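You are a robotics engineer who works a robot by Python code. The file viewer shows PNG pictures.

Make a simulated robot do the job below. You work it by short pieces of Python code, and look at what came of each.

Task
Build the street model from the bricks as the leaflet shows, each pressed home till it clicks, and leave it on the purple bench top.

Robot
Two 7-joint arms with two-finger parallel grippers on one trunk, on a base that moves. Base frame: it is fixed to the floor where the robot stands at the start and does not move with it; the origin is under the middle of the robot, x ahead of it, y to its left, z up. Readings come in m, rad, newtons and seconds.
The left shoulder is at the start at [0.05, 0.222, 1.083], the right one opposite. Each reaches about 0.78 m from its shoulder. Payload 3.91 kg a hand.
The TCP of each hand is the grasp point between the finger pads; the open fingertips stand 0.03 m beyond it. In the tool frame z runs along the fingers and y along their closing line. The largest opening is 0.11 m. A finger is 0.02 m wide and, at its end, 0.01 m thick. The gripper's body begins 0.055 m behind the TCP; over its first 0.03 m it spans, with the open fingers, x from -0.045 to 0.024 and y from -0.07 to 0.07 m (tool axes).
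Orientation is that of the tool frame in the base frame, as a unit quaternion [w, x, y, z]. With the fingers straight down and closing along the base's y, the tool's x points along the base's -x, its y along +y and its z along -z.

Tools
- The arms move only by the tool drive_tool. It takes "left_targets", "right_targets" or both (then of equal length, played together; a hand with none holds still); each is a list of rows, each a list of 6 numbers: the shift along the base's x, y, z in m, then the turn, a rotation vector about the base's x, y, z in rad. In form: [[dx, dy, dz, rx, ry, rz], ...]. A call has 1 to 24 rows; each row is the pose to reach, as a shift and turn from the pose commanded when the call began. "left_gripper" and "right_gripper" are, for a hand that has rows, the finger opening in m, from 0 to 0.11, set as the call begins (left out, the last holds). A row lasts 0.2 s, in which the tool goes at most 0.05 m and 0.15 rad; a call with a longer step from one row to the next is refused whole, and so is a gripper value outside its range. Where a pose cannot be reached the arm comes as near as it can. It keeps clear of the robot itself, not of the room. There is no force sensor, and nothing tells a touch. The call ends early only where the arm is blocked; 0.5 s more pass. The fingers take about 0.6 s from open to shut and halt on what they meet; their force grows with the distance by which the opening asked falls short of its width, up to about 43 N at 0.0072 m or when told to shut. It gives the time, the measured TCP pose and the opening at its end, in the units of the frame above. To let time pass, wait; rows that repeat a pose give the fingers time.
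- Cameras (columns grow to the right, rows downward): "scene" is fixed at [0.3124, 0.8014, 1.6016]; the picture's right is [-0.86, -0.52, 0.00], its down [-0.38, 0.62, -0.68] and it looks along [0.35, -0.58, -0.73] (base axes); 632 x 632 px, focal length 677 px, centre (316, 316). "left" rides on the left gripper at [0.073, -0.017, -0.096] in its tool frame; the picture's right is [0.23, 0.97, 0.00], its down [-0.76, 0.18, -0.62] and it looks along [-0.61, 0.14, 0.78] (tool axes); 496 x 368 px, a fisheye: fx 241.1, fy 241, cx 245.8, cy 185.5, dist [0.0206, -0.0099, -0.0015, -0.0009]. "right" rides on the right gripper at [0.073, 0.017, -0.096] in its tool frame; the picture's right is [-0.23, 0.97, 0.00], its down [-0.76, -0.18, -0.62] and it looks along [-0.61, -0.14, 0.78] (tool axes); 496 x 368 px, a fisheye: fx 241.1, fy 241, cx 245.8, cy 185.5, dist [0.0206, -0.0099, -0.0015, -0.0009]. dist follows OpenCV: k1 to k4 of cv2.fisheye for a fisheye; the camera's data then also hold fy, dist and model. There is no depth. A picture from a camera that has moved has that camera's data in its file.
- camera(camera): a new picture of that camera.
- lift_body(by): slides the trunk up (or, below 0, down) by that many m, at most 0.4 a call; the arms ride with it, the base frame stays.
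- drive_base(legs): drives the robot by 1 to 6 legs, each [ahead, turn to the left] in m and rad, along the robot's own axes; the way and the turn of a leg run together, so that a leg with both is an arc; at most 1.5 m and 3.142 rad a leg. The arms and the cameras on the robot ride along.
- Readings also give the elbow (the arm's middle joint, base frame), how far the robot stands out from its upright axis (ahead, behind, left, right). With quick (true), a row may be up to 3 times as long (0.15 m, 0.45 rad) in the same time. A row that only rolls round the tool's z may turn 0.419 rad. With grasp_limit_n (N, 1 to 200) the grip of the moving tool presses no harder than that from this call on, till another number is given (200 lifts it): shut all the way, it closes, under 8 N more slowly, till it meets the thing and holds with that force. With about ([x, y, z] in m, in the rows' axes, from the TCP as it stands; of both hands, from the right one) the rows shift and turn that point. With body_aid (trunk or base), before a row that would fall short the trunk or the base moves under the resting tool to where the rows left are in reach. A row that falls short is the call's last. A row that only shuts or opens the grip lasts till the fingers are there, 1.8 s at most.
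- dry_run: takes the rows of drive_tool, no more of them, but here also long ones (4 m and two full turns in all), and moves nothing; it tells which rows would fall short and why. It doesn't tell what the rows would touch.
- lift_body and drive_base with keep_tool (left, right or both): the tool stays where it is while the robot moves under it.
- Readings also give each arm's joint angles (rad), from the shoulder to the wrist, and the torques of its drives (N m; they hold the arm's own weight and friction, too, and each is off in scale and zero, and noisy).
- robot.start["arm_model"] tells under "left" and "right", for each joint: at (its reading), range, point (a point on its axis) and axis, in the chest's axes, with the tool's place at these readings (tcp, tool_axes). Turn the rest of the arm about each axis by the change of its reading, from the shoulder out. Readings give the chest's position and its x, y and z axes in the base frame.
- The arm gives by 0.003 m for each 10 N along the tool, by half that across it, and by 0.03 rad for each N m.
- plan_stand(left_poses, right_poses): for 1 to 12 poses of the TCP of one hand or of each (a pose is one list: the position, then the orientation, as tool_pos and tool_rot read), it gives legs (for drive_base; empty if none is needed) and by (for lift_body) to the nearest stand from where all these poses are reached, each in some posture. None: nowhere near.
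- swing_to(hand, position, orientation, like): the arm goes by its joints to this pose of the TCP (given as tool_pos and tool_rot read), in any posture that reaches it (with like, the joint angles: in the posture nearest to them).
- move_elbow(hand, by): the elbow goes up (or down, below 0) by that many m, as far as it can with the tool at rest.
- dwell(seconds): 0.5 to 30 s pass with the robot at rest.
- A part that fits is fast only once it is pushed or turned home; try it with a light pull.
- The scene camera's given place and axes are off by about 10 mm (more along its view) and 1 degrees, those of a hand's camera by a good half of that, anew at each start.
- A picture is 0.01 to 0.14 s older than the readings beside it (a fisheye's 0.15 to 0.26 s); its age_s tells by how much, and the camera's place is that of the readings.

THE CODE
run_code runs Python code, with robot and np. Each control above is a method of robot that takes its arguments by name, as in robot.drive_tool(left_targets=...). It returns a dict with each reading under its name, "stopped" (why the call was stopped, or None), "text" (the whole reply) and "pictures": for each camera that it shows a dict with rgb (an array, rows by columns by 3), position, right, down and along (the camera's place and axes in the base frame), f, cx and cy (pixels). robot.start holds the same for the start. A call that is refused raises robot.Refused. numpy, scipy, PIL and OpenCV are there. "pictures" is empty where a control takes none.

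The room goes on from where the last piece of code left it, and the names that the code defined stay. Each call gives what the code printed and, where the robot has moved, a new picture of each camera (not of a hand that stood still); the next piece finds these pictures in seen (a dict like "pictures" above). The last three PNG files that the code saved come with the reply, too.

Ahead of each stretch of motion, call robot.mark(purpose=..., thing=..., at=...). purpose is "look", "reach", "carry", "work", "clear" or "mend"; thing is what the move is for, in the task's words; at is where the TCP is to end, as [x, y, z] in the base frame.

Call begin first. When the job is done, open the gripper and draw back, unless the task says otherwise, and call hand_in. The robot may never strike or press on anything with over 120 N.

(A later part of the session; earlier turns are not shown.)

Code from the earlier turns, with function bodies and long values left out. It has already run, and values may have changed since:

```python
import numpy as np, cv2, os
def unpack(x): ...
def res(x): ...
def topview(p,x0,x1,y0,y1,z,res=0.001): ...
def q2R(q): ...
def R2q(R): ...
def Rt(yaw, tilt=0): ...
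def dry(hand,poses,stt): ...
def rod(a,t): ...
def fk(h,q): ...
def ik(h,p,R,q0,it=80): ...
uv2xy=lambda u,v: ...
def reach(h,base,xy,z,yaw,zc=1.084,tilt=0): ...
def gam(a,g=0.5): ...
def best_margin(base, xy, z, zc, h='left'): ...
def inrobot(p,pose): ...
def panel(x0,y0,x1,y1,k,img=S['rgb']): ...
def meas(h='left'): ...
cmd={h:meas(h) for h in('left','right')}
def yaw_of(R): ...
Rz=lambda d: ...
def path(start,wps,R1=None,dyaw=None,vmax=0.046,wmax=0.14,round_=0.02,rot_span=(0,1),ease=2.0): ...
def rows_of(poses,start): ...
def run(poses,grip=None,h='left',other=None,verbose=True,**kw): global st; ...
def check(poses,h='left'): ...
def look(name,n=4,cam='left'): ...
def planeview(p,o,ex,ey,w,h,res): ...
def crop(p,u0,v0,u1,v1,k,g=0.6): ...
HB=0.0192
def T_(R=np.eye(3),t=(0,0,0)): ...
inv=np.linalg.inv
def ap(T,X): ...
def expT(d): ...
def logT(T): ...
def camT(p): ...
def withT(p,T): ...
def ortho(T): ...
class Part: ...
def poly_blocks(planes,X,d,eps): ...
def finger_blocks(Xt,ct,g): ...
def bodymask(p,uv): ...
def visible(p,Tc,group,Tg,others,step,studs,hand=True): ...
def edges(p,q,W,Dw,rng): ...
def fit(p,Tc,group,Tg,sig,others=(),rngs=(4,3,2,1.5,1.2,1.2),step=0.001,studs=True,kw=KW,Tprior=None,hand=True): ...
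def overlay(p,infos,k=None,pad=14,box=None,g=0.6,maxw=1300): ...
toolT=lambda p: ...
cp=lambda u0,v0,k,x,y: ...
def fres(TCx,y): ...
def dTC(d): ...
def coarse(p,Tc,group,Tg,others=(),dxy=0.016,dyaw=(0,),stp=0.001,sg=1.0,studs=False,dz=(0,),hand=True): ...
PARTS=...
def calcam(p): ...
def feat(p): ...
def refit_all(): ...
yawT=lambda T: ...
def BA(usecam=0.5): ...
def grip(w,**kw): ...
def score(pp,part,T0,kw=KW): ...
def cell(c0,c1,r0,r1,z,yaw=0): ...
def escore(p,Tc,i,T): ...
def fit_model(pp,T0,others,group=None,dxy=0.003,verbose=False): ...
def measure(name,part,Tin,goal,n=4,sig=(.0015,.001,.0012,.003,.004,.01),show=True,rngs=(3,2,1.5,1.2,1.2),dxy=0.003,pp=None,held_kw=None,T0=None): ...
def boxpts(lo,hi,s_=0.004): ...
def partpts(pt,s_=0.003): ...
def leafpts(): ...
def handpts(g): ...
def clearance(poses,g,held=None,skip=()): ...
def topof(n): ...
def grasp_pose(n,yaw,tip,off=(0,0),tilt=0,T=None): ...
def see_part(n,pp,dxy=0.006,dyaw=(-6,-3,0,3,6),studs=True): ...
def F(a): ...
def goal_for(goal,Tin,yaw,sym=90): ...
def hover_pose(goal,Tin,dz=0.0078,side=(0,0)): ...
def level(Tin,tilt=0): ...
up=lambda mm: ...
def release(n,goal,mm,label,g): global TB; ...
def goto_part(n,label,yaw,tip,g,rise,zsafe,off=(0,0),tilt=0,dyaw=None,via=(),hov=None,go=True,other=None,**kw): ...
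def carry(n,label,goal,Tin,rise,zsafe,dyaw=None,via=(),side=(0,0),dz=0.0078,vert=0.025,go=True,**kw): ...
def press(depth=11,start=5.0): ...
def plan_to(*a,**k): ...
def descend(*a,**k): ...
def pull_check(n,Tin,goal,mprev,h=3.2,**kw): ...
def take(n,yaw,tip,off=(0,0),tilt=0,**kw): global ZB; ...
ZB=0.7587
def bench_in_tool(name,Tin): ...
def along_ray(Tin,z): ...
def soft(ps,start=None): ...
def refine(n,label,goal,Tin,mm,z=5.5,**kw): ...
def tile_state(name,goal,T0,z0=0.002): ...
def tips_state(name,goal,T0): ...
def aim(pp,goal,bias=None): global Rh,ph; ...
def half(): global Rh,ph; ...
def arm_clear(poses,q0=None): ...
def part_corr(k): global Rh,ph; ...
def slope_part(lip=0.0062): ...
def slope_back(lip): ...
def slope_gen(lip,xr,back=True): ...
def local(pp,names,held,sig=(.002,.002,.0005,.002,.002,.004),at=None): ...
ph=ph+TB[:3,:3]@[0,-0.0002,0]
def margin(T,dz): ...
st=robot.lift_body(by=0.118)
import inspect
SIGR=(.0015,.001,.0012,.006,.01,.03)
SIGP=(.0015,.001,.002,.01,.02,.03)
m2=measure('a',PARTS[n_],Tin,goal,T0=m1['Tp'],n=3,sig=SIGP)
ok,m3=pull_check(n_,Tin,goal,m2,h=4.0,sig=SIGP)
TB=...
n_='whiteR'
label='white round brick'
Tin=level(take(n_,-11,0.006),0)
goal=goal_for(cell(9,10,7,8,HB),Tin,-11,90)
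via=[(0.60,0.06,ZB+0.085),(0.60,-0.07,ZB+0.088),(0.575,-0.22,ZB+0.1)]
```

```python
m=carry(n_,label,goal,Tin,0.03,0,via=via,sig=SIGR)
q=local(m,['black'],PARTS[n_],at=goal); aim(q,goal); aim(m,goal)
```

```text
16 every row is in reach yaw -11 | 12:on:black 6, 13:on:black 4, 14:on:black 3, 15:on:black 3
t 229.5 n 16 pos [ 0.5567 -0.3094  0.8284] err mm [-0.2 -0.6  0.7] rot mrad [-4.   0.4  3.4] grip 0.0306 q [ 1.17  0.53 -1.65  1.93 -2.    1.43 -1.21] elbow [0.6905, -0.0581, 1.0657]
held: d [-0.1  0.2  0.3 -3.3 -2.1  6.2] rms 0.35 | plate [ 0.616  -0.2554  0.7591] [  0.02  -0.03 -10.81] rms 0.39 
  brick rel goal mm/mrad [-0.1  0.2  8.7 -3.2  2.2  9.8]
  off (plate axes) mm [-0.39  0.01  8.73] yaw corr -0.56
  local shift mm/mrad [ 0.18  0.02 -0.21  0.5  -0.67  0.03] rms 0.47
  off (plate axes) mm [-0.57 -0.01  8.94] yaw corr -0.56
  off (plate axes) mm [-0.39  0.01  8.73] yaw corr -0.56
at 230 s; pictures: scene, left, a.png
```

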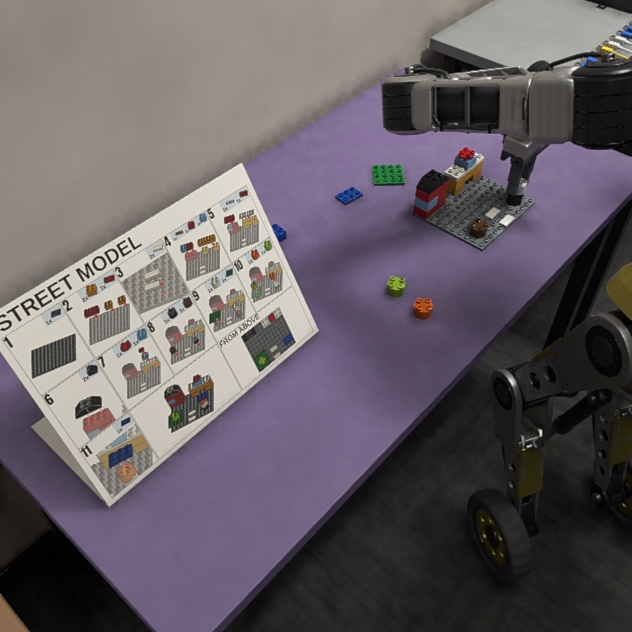

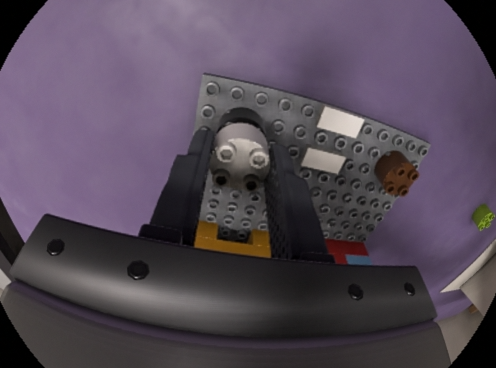

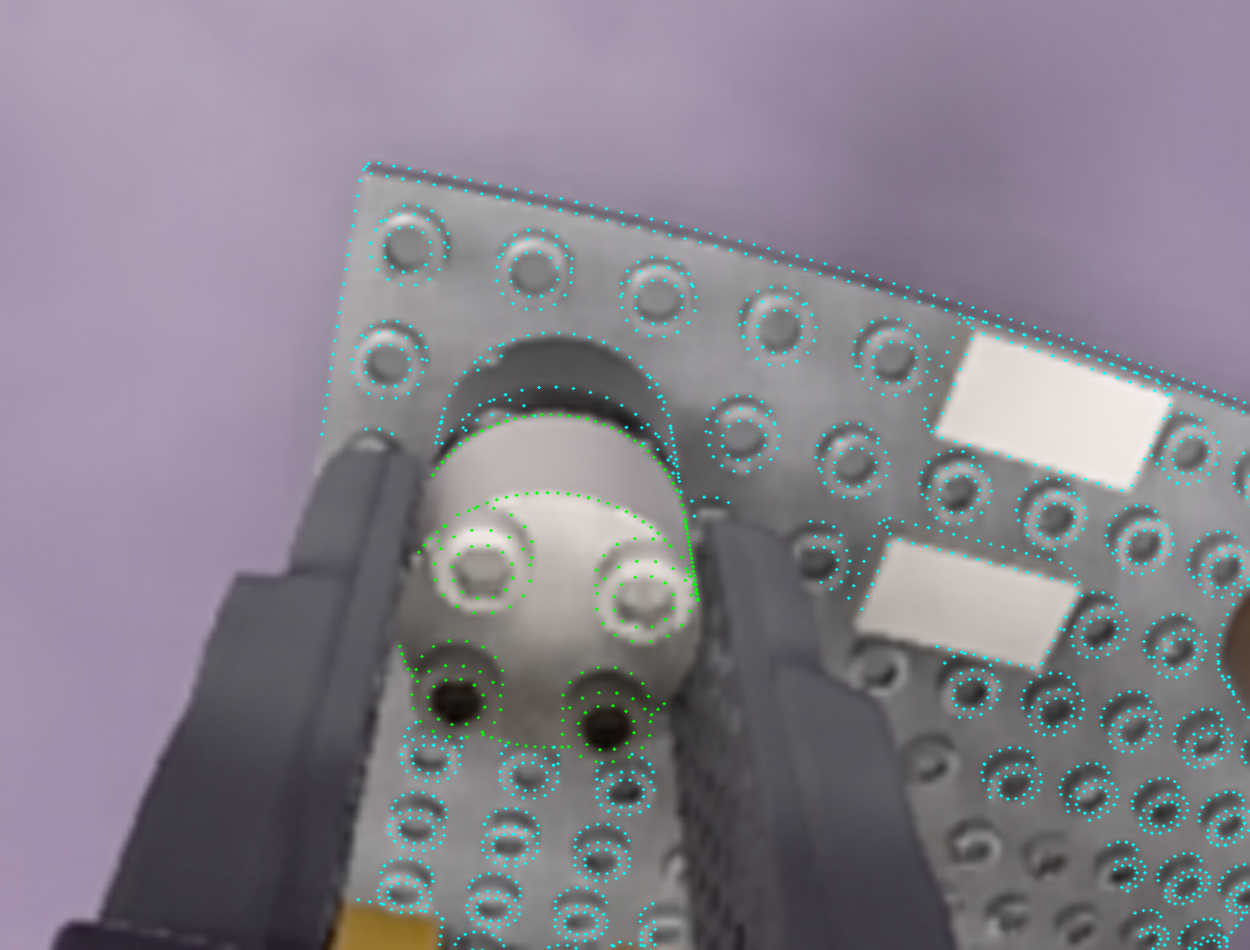

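```python
part_corr(0.6); ph=ph+TB[:3,:3]@np.array([0,-0.0005,0])
m1,e,dy=refine(n_,label,goal,Tin,m,z=5.5,sig=SIGR)
if abs(e[0]+0.1)<0.6 and abs(e[1])<0.6 and abs(dy)<1:
    part_corr(0.6); press(11)
    m2=measure('a',PARTS[n_],Tin,goal,T0=m1['Tp'],n=3,sig=SIGP)
```

```text
t 230.2 n 3 pos [ 0.5584 -0.31    0.8249] err mm [ 1.3 -0.6  0.4] rot mrad [-4.   0.4  1.3] grip 0.0306 q [ 1.17  0.53 -1.66  1.93 -2.    1.42 -1.22] elbow [0.6892, -0.0548, 1.066]
held: d [-0.1  0.2  0.2 -2.2 -2.   6.1] rms 0.38 | plate [ 0.6168 -0.2565  0.7588] [  0.04  -0.05 -10.87] rms 0.38 
  brick rel goal mm/mrad [ 0.6 -0.6  5.5 -1.6  2.7  2.7]
  off (plate axes) mm [0.44 0.68 5.54] yaw corr -0.16
at 230 s; pictures: scene, left, a.png
```

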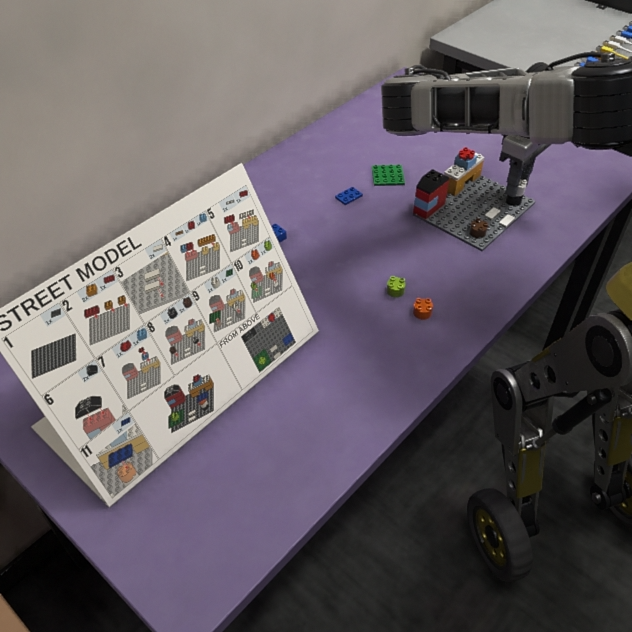

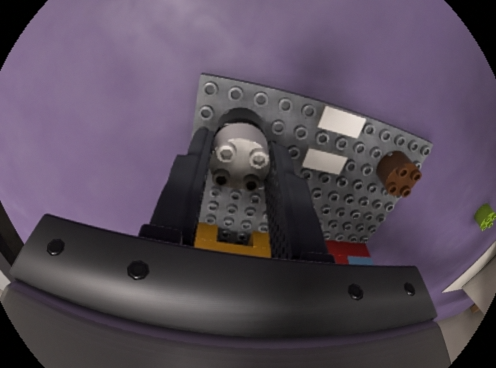

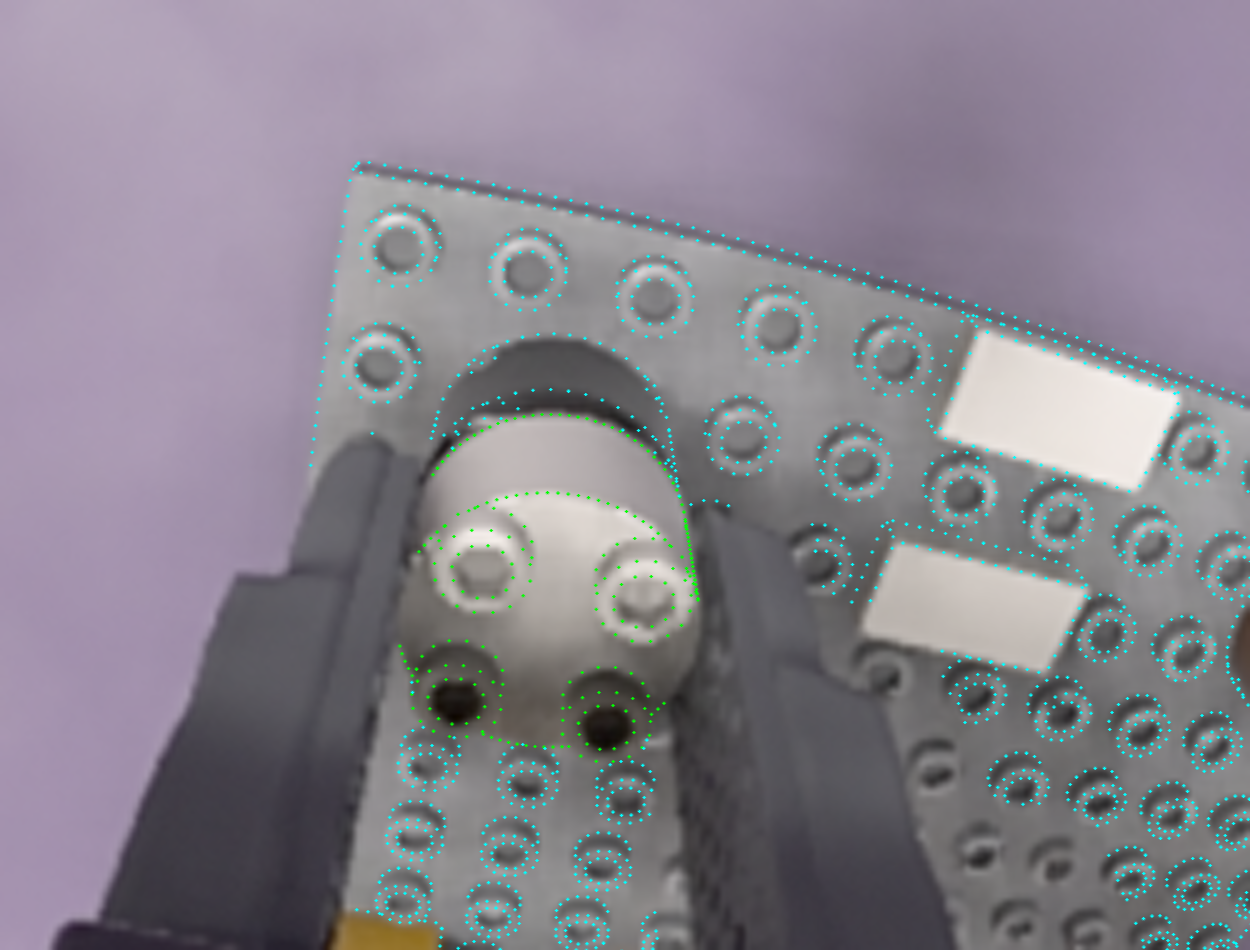

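```python
part_corr(0.95); press(11)
m2=measure('a',PARTS[n_],Tin,goal,T0=m1['Tp'],n=3,sig=SIGP)
```

```text
t 231.9 n 8 pos [ 0.5558 -0.3107  0.8196] err mm [-0.7 -0.8 11.7] rot mrad [-2.2 -1.8  1.9] grip 0.0306 q [ 1.16  0.52 -1.66  1.91 -2.02  1.41 -1.23] elbow [0.688, -0.0605, 1.0612]
  torques [4.66, -0.89, 0.24, -0.46, -0.53, -1.38, -0.02]
held: d [-0.   0.2  0.3 -5.2 -3.8  8.5] rms 0.41 | plate [ 0.6144 -0.2567  0.76  ] [ 1.100e-01  1.000e-02 -1.096e+01] rms 0.38 
  brick rel goal mm/mrad [ 0.1 -0.7 -0.9 -7.6 -0.   4.6]
at 232 s; pictures: scene, left, a.png
```

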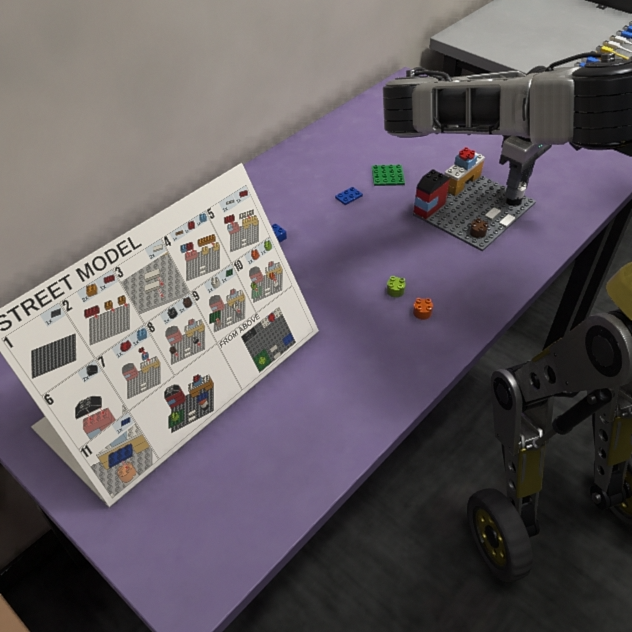

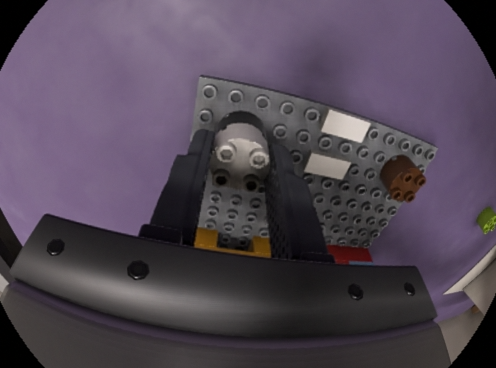

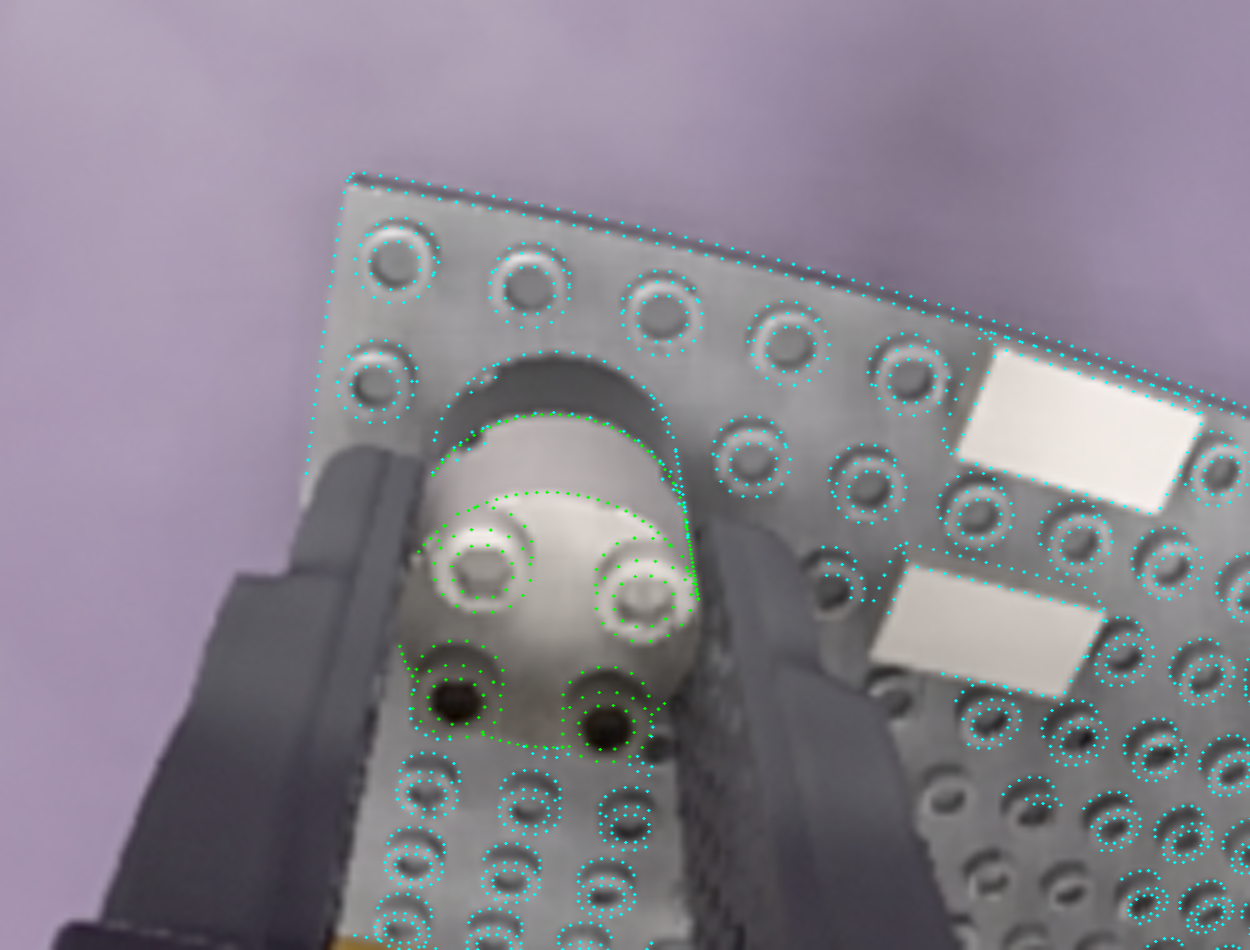

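```python
ok,m3=pull_check(n_,Tin,goal,m2,h=4.0,sig=SIGP)
print('tool over plate',[(inv(mm_['Tp'])@toolT(mm_))[:3,3].round(4) for mm_ in (m2,m3)])
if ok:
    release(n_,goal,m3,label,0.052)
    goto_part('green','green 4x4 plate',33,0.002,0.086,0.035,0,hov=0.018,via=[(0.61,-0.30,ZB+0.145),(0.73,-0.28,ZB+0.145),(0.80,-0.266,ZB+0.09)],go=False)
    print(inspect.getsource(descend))
```

```text
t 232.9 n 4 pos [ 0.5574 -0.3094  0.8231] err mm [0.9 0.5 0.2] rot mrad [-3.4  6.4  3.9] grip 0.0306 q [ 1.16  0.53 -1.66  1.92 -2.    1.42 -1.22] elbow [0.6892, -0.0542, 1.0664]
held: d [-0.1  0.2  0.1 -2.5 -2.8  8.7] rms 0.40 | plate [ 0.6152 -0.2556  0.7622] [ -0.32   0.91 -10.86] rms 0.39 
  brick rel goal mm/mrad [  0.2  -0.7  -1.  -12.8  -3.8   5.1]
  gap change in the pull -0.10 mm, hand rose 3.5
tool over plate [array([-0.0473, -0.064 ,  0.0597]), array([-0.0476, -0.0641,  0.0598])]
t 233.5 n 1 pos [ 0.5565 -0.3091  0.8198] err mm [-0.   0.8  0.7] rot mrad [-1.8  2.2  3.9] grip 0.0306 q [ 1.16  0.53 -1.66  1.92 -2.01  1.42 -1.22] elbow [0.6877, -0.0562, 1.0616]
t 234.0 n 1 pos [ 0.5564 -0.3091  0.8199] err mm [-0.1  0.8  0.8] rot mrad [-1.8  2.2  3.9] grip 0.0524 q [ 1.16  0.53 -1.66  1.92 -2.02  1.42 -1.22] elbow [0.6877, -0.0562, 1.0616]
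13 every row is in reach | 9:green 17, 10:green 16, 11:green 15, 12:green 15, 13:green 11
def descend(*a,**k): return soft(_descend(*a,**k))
at 234 s; pictures: scene, left
```

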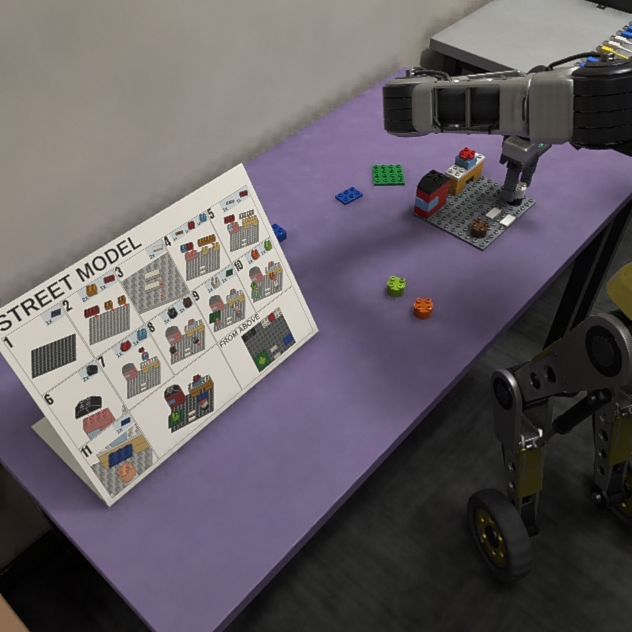

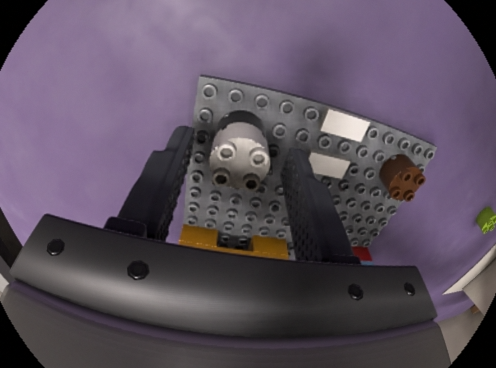

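```python
TB=T_(Rz(-10.87),[0.6157,-0.2558,TB[2,3]])
pp=goto_part('green','green 4x4 plate',33,0.002,0.086,0.035,0,hov=0.018,via=[(0.61,-0.30,ZB+0.148),(0.735,-0.28,ZB+0.148),(0.80,-0.266,ZB+0.09)])
```

```text
13 every row is in reach | 9:green 17, 10:green 16, 11:green 15, 12:green 15, 13:green 11
t 236.7 n 13 pos [ 0.8112 -0.2631  0.8093] err mm [0.5 0.5 0.6] rot mrad [ 0.  -0.   2.5] grip 0.0866 q [ 1.17  0.7  -1.48  1.23 -1.81  1.31 -1.34] elbow [0.7021, -0.0085, 1.0786]
green [ 0.8116 -0.2646  0.7593] yaw 32.9 rms 0.28 moved mm [ 0.9 -0.9  2. ]
at 237 s; pictures: scene, left, a.png
```

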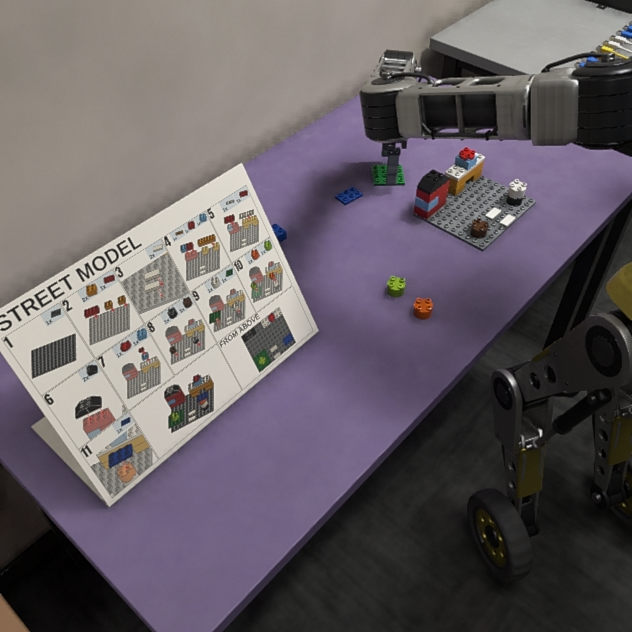

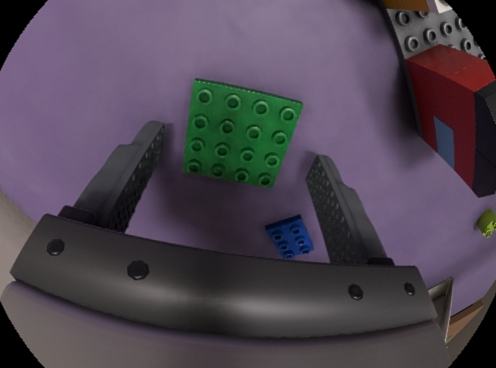

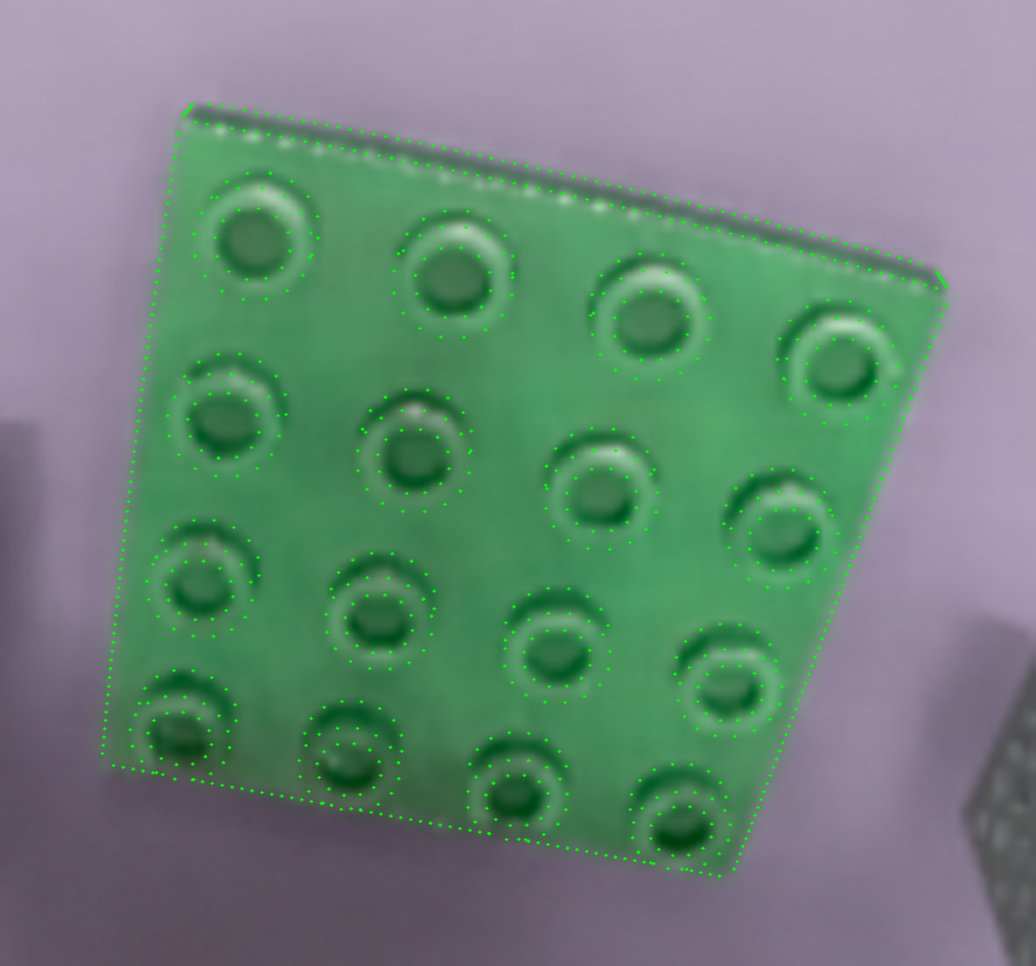

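```python
n_='green'; label='green 4x4 plate'
Tin=level(take(n_,33,0.0017),0)
print(Tin.round(4))
via=[(0.775,-0.255,ZB+0.155),(0.60,-0.195,ZB+0.155)]
for yw in (-11,79):
    goal=goal_for(cell(0,3,6,9,HB),Tin,yw,90)
    carry(n_,label,goal,Tin,0.03,0,via=via,go=False)
    Th=hover_pose(goal,Tin,0); c0=cmd['left']; cmd['left']=(Th[:3,3],Th[:3,:3]); print('  open at goal:',clearance([(Th[:3,3],Th[:3,:3])],0.084)); cmd['left']=c0
```

```text
t 237.6 n 4 pos [ 0.812  -0.2654  0.7914] err mm [ 0.8 -0.3  1. ] rot mrad [ 0.6 -1.9  2.5] grip 0.0866 q [ 1.14  0.68 -1.49  1.18 -1.82  1.27 -1.36] elbow [0.698, -0.0178, 1.0728]
t 238.6 n 1 pos [ 0.8119 -0.2654  0.7915] err mm [ 0.7 -0.3  1.1] rot mrad [ 0.6 -1.9  2.5] grip 0.0626 q [ 1.14  0.68 -1.49  1.18 -1.82  1.27 -1.36] elbow [0.6979, -0.0151, 1.0693]
open: in tool [-0.8 -0.  32. ] ideal [-0.   0.  31.7] z 0.7594 rms 0.31
shut: in tool [-0.9  0.1 32. ] d [ 0.1  0.1 -0.  -1.5 -2.2 -1.7] rms 0.32
[[-1.0e+00 -1.7e-03  0.0e+00 -9.0e-04]
 [-1.7e-03  1.0e+00  0.0e+00  1.0e-04]
 [ 0.0e+00  0.0e+00 -1.0e+00  3.2e-02]
 [ 0.0e+00  0.0e+00  0.0e+00  1.0e+00]]
14 every row is in reach yaw -11 | 9:on:brown 19, 10:on:brown 7, 11:on:brown 4, 12:on:brown 4, 13:on:brown 4
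  open at goal: 0:on:tile1 15
14 every row is in reach yaw 79 | 9:on:brown 19, 10:on:brown 7, 11:on:brown 4, 12:on:brown 4, 13:on:brown 4
  open at goal: 0:on:base 17
at 239 s; pictures: scene, left, grasp.png
```

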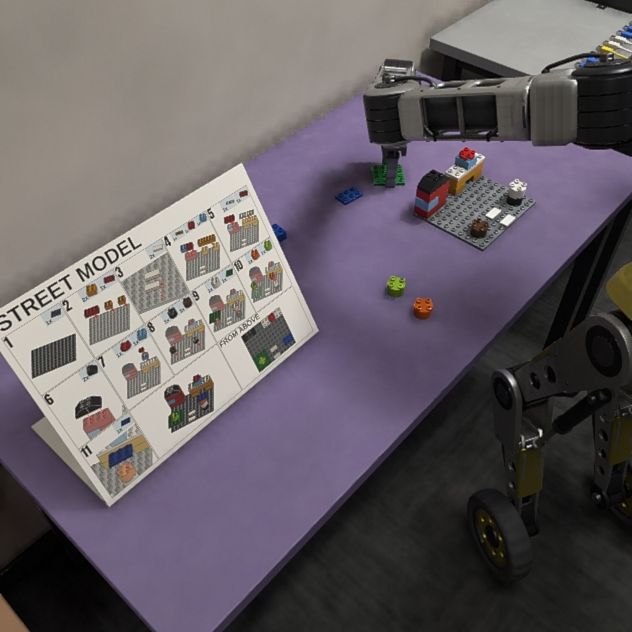

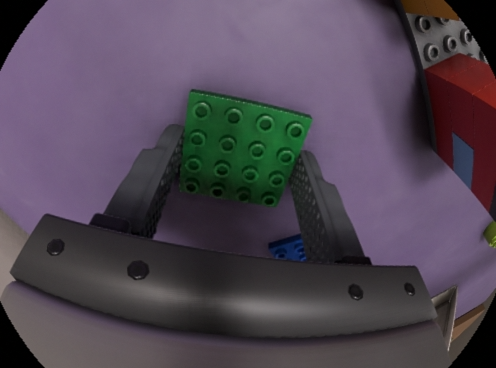

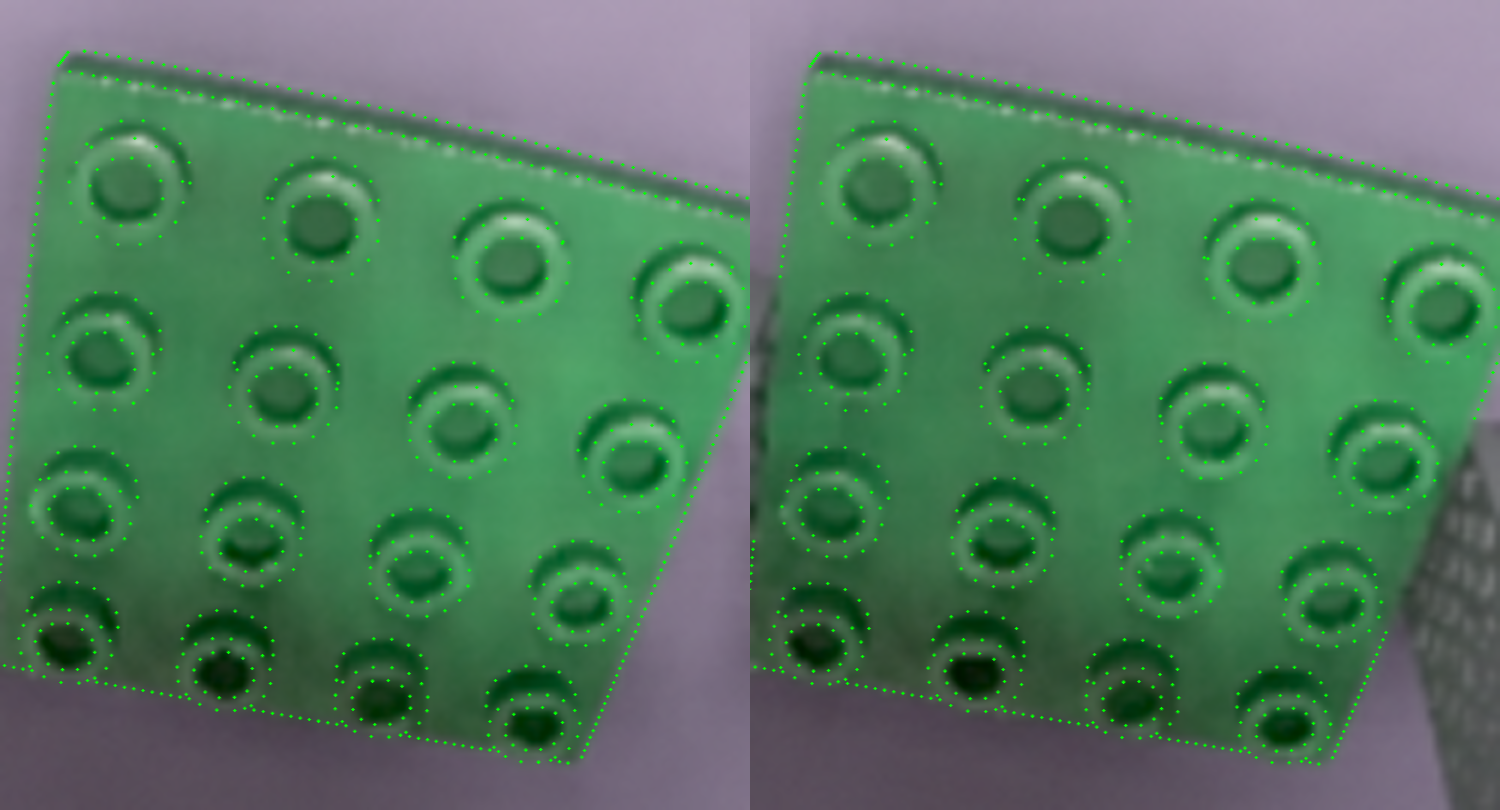

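```python
goal=goal_for(cell(0,3,6,9,HB),Tin,79,90)
m=carry(n_,label,goal,Tin,0.03,0,via=via,sig=SIGR)
```

```text
14 every row is in reach yaw 79 | 9:on:brown 19, 10:on:brown 7, 11:on:brown 4, 12:on:brown 4, 13:on:brown 4
t 241.6 n 14 pos [ 0.5813 -0.1853  0.8251] err mm [ 0.8 -0.5  0.7] rot mrad [4.6 3.8 1. ] grip 0.0626 q [ 1.    0.97 -1.59  2.24 -2.13  1.4   0.24] elbow [0.6818, 0.0806, 1.0739]
held: d [-0.1  0.  -0.1 -2.5 -5.7 -1.3] rms 0.34 | plate [ 0.6161 -0.2566  0.7593] [  0.14  -0.12 -10.78] rms 0.46 
  brick rel goal mm/mrad [ 0.5 -0.3  8.1  4.3 -7.1 -1.8]
  off (plate axes) mm [0.2  0.33 8.06] yaw corr 0.10
at 242 s; pictures: scene, left, a.png
```

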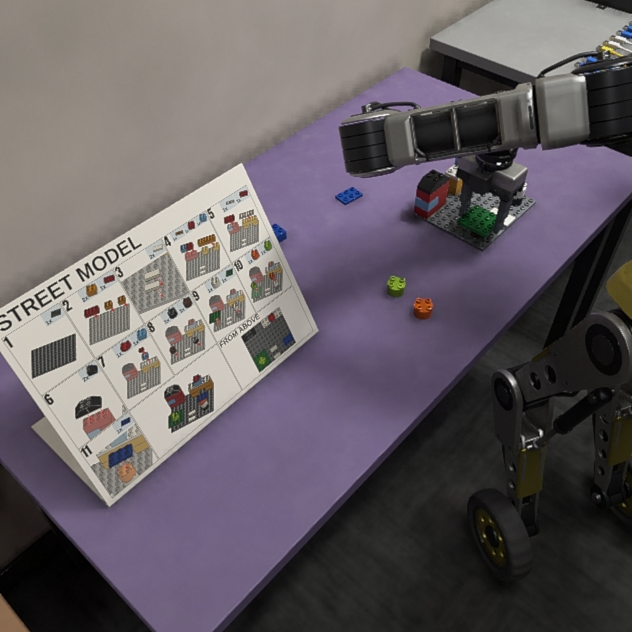

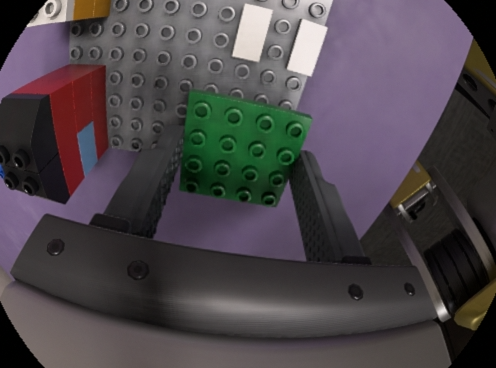

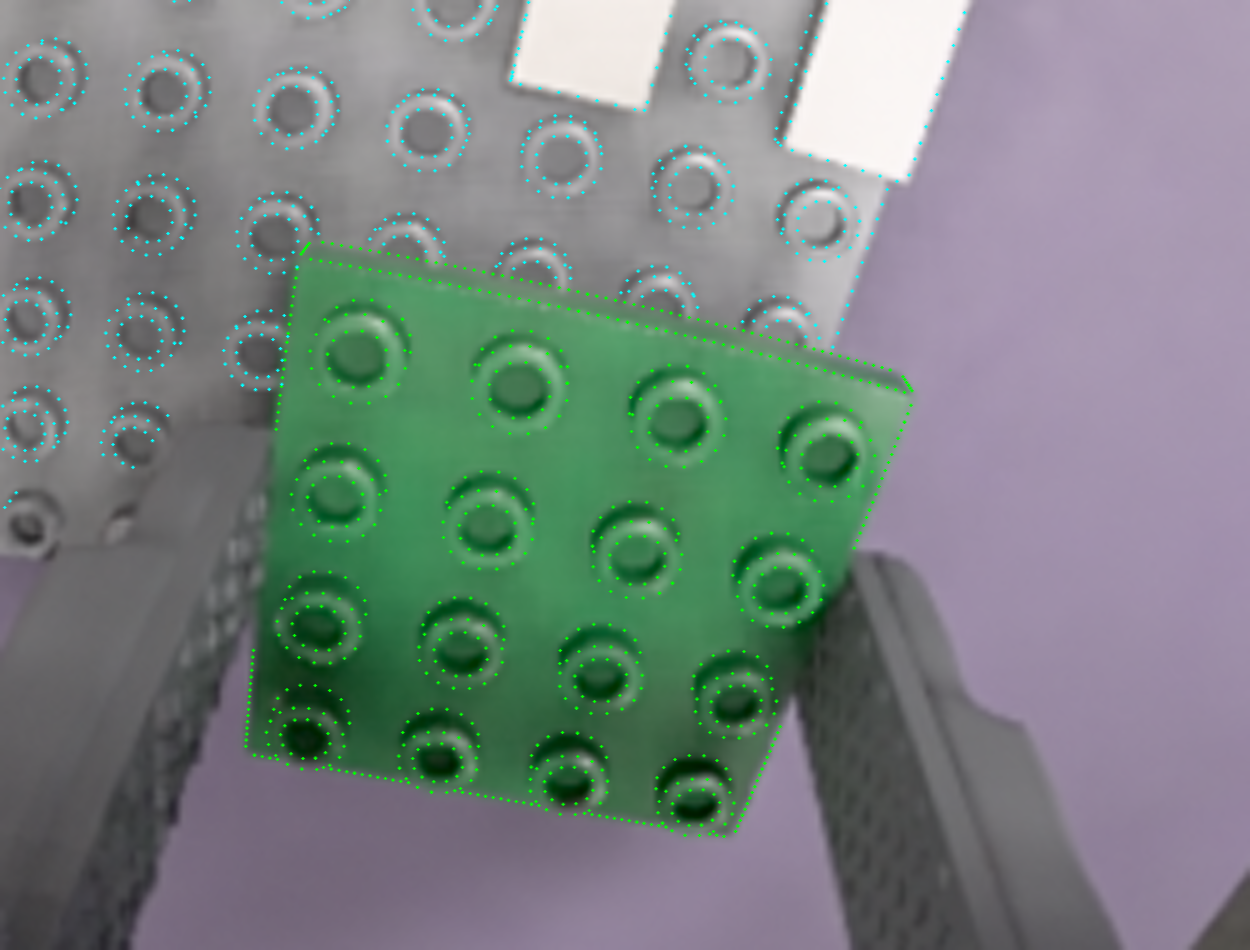

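```python
part_corr(0.8); ph=ph+TB[:3,:3]@np.array([0,-0.0004,0])
m1,e,dy=refine(n_,label,goal,Tin,m,z=5.5,sig=SIGR)
if abs(e[0])<0.55 and abs(e[1])<0.55 and abs(dy)<1:
    part_corr(0.6); press(11)
    m2=measure('a',PARTS[n_],Tin,goal,T0=m1['Tp'],n=3,sig=SIGP)
```

```text
t 242.3 n 3 pos [ 0.5809 -0.1861  0.8231] err mm [ 0.6 -0.7  1.3] rot mrad [ 3.3  5.4 -0.4] grip 0.0626 q [ 1.    0.97 -1.59  2.24 -2.13  1.4   0.24] elbow [0.6824, 0.0767, 1.0716]
held: d [-0.1  0.  -0.  -2.4 -5.3 -0.8] rms 0.34 | plate [ 0.6149 -0.2566  0.7597] [  0.08  -0.02 -10.76] rms 0.45 
  brick rel goal mm/mrad [-0.1 -1.2  5.8  3.8 -6.2 -1.8]
  off (plate axes) mm [ 1.07 -0.34  5.76] yaw corr 0.10
at 242 s; pictures: scene, a.png
```

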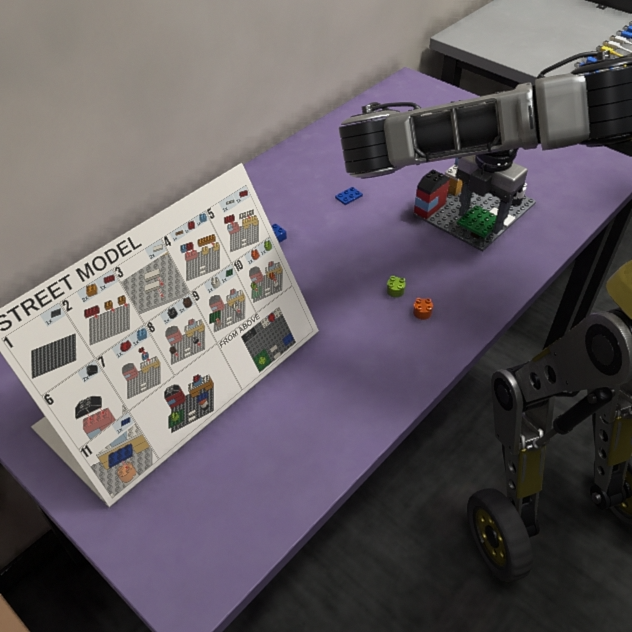

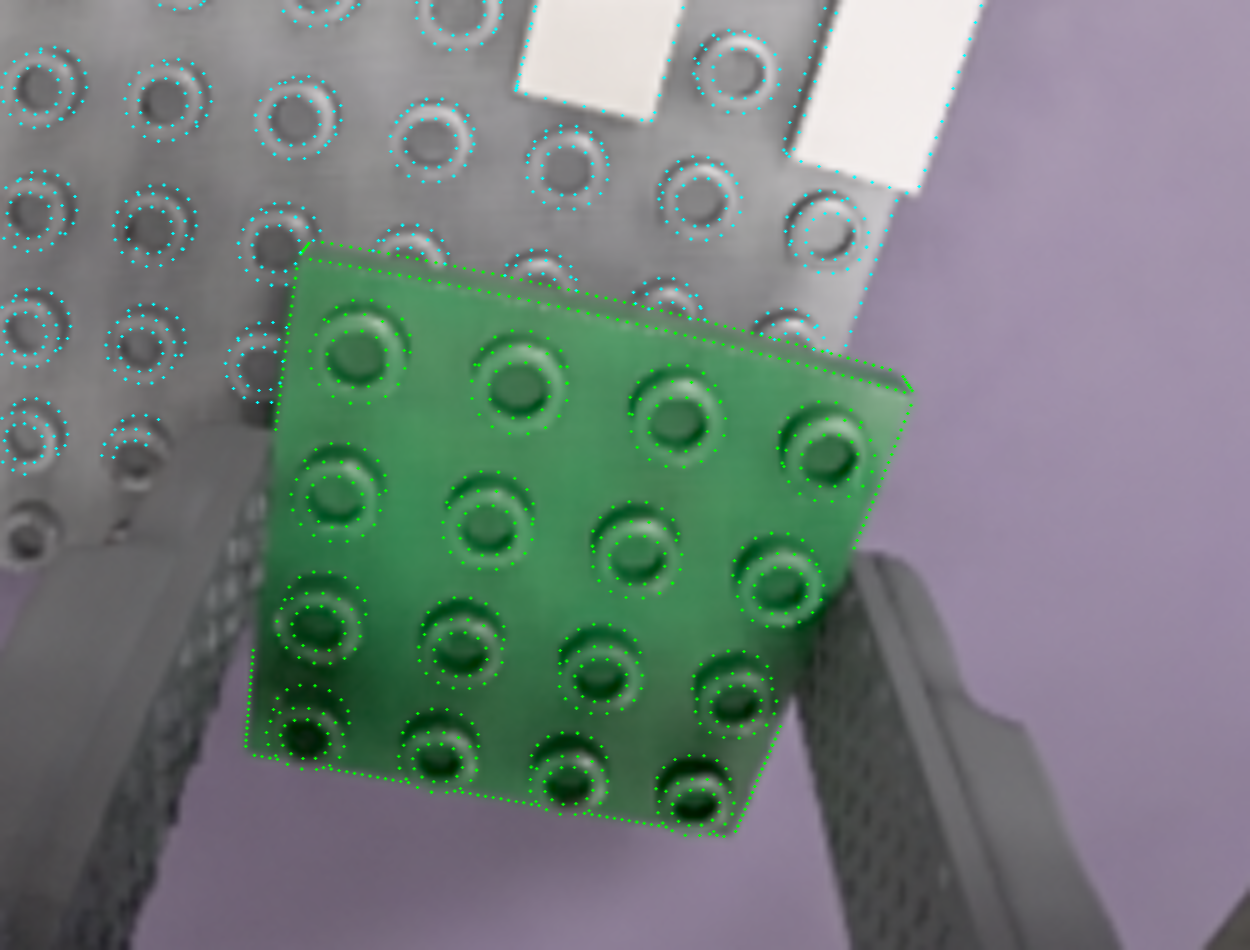

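```python
part_corr(0.85)
run([up(5.3),up(5.1)]); m1=measure('a',PARTS[n_],Tin,goal,T0=m1['Tp'],sig=SIGR); e,dy=aim(m1,goal)
if abs(e[0])<0.65 and abs(e[1])<0.6 and abs(dy)<1:
    part_corr(0.6); press(11)
    m2=measure('a',PARTS[n_],Tin,goal,T0=m1['Tp'],n=3,sig=SIGP)
```

```text
t 242.8 n 2 pos [ 0.58   -0.1846  0.821 ] err mm [ 0.6  0.3 -0.1] rot mrad [ 3.3  5.4 -1.9] grip 0.0626 q [ 0.99  0.97 -1.59  2.24 -2.14  1.4   0.24] elbow [0.6815, 0.0796, 1.0736]
held: d [-0.1  0.  -0.1 -2.5 -5.7 -0.8] rms 0.34 | plate [ 0.6144 -0.2555  0.7583] [  0.05  -0.05 -10.76] rms 0.45 
  brick rel goal mm/mrad [ 0.2 -0.7  5.1  4.2 -7.2 -1.7]
  off (plate axes) mm [ 0.59 -0.03  5.1 ] yaw corr 0.10
t 244.5 n 8 pos [ 0.5802 -0.1852  0.8157] err mm [ 1.1 -0.4 10.7] rot mrad [ 1.3 -1.5 -2.9] grip 0.0626 q [ 0.98  0.96 -1.59  2.23 -2.15  1.39  0.24] elbow [0.6815, 0.0781, 1.0702]
  torques [2.04, 1.04, -0.37, -0.53, 0.08, -1.11, 0.1]
held: d [-0.   0.  -0.1 -2.5 -6.1 -1. ] rms 0.33 | plate [ 0.6155 -0.2562  0.7585] [  0.14  -0.28 -10.74] rms 0.46 
  brick rel goal mm/mrad [ 0.1 -0.1 -0.3  1.1 -5.2 -2.2]
at 245 s; pictures: scene, left, a.png
```

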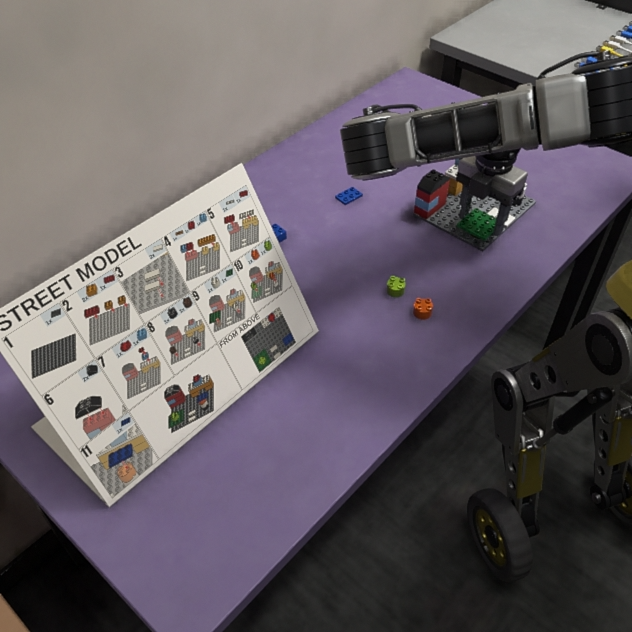

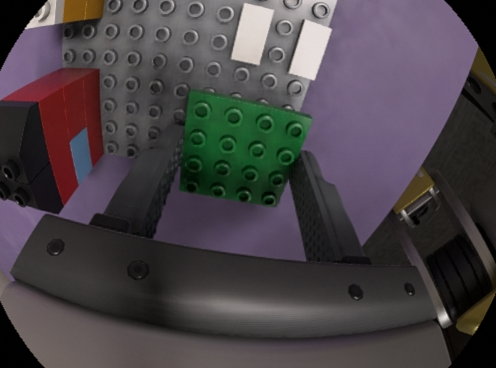

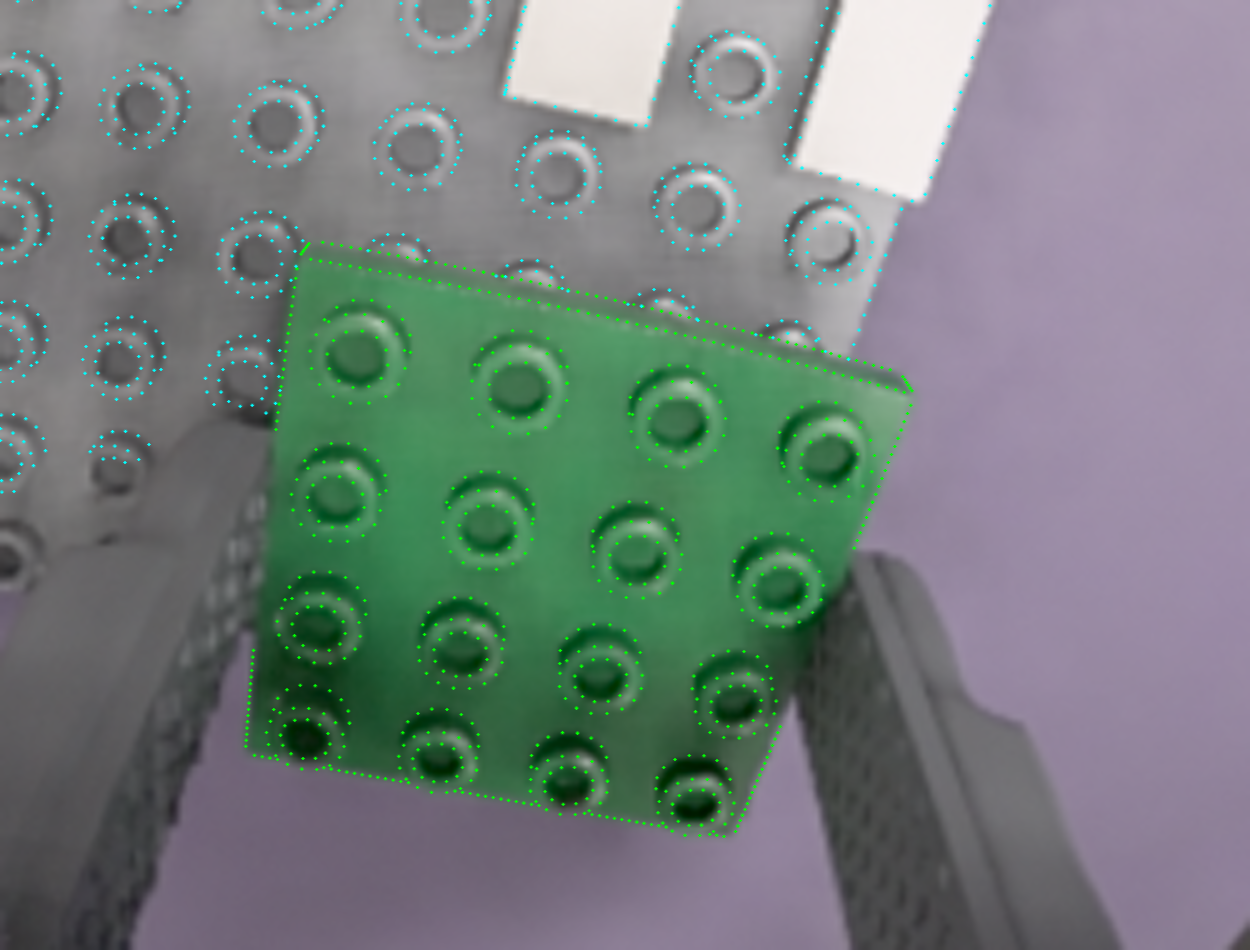

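```python
ok,m3=pull_check(n_,Tin,goal,m2,h=4.0,sig=SIGP)
print('tool over plate',[(inv(mm_['Tp'])@toolT(mm_))[:3,3].round(4) for mm_ in (m2,m3)])
if ok:
    release(n_,goal,m3,label,0.080)
    TB=T_(Rz(-10.78),[0.6153,-0.2560,TB[2,3]])
    for tl in (0,-6):
        goto_part('orange','orange round brick',31,0.006,st['left_grip_width'],0.026,0,tilt=tl,via=[(0.60,-0.10,ZB+0.083),(0.595,0.0,ZB+0.075)],go=False)
    goto_part('lime','lime round brick',15,0.008,st['left_grip_width'],0.026,0,via=[(0.61,-0.10,ZB+0.085)],go=False)
```

```text
t 245.5 n 4 pos [ 0.5791 -0.1852  0.8198] err mm [ 0.  -0.4 -0.2] rot mrad [3.3 5.4 5.5] grip 0.0626 q [ 0.98  0.97 -1.59  2.24 -2.14  1.4   0.26] elbow [0.6837, 0.077, 1.0693]
held: d [-0.   0.  -0.1 -3.1 -5.8 -1. ] rms 0.33 | plate [ 0.6144 -0.2557  0.7616] [  0.37   0.42 -10.29] rms 0.46 
  brick rel goal mm/mrad [ 0.1 -0.2 -0.2 -4.5 -1.7 -1.7]
  gap change in the pull 0.18 mm, hand rose 4.1
tool over plate [array([-0.0477,  0.0633,  0.0573]), array([-0.0478,  0.0634,  0.0575])]
t 246.0 n 1 pos [ 0.5786 -0.184   0.8171] err mm [-0.5  0.8  0.9] rot mrad [-0.3 -2.8  5.5] grip 0.0626 q [ 0.98  0.97 -1.59  2.23 -2.16  1.39  0.26] elbow [0.6855, 0.0778, 1.0687]
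t 246.6 n 1 pos [ 0.5785 -0.1841  0.8172] err mm [-0.6  0.7  1. ] rot mrad [-0.3 -2.8  5.5] grip 0.0797 q [ 0.98  0.97 -1.59  2.24 -2.16  1.39  0.26] elbow [0.6855, 0.0778, 1.0687]
11 every row is in reach | 0:on:green 8, 1:on:green 16, 2:on:green 19, 7:lime 19, 8:lime 18, 9:lime 18, 10:lime 18, 11:lime 9
11 every row is in reach | 0:on:green 8, 1:on:green 16, 2:on:green 19, 7:lime 19, 8:lime 17, 9:lime 17, 10:lime 17, 11:lime 6
13 every row is in reach | 0:on:green 8, 1:on:green 16, 2:on:green 18
at 247 s; pictures: scene, left
```

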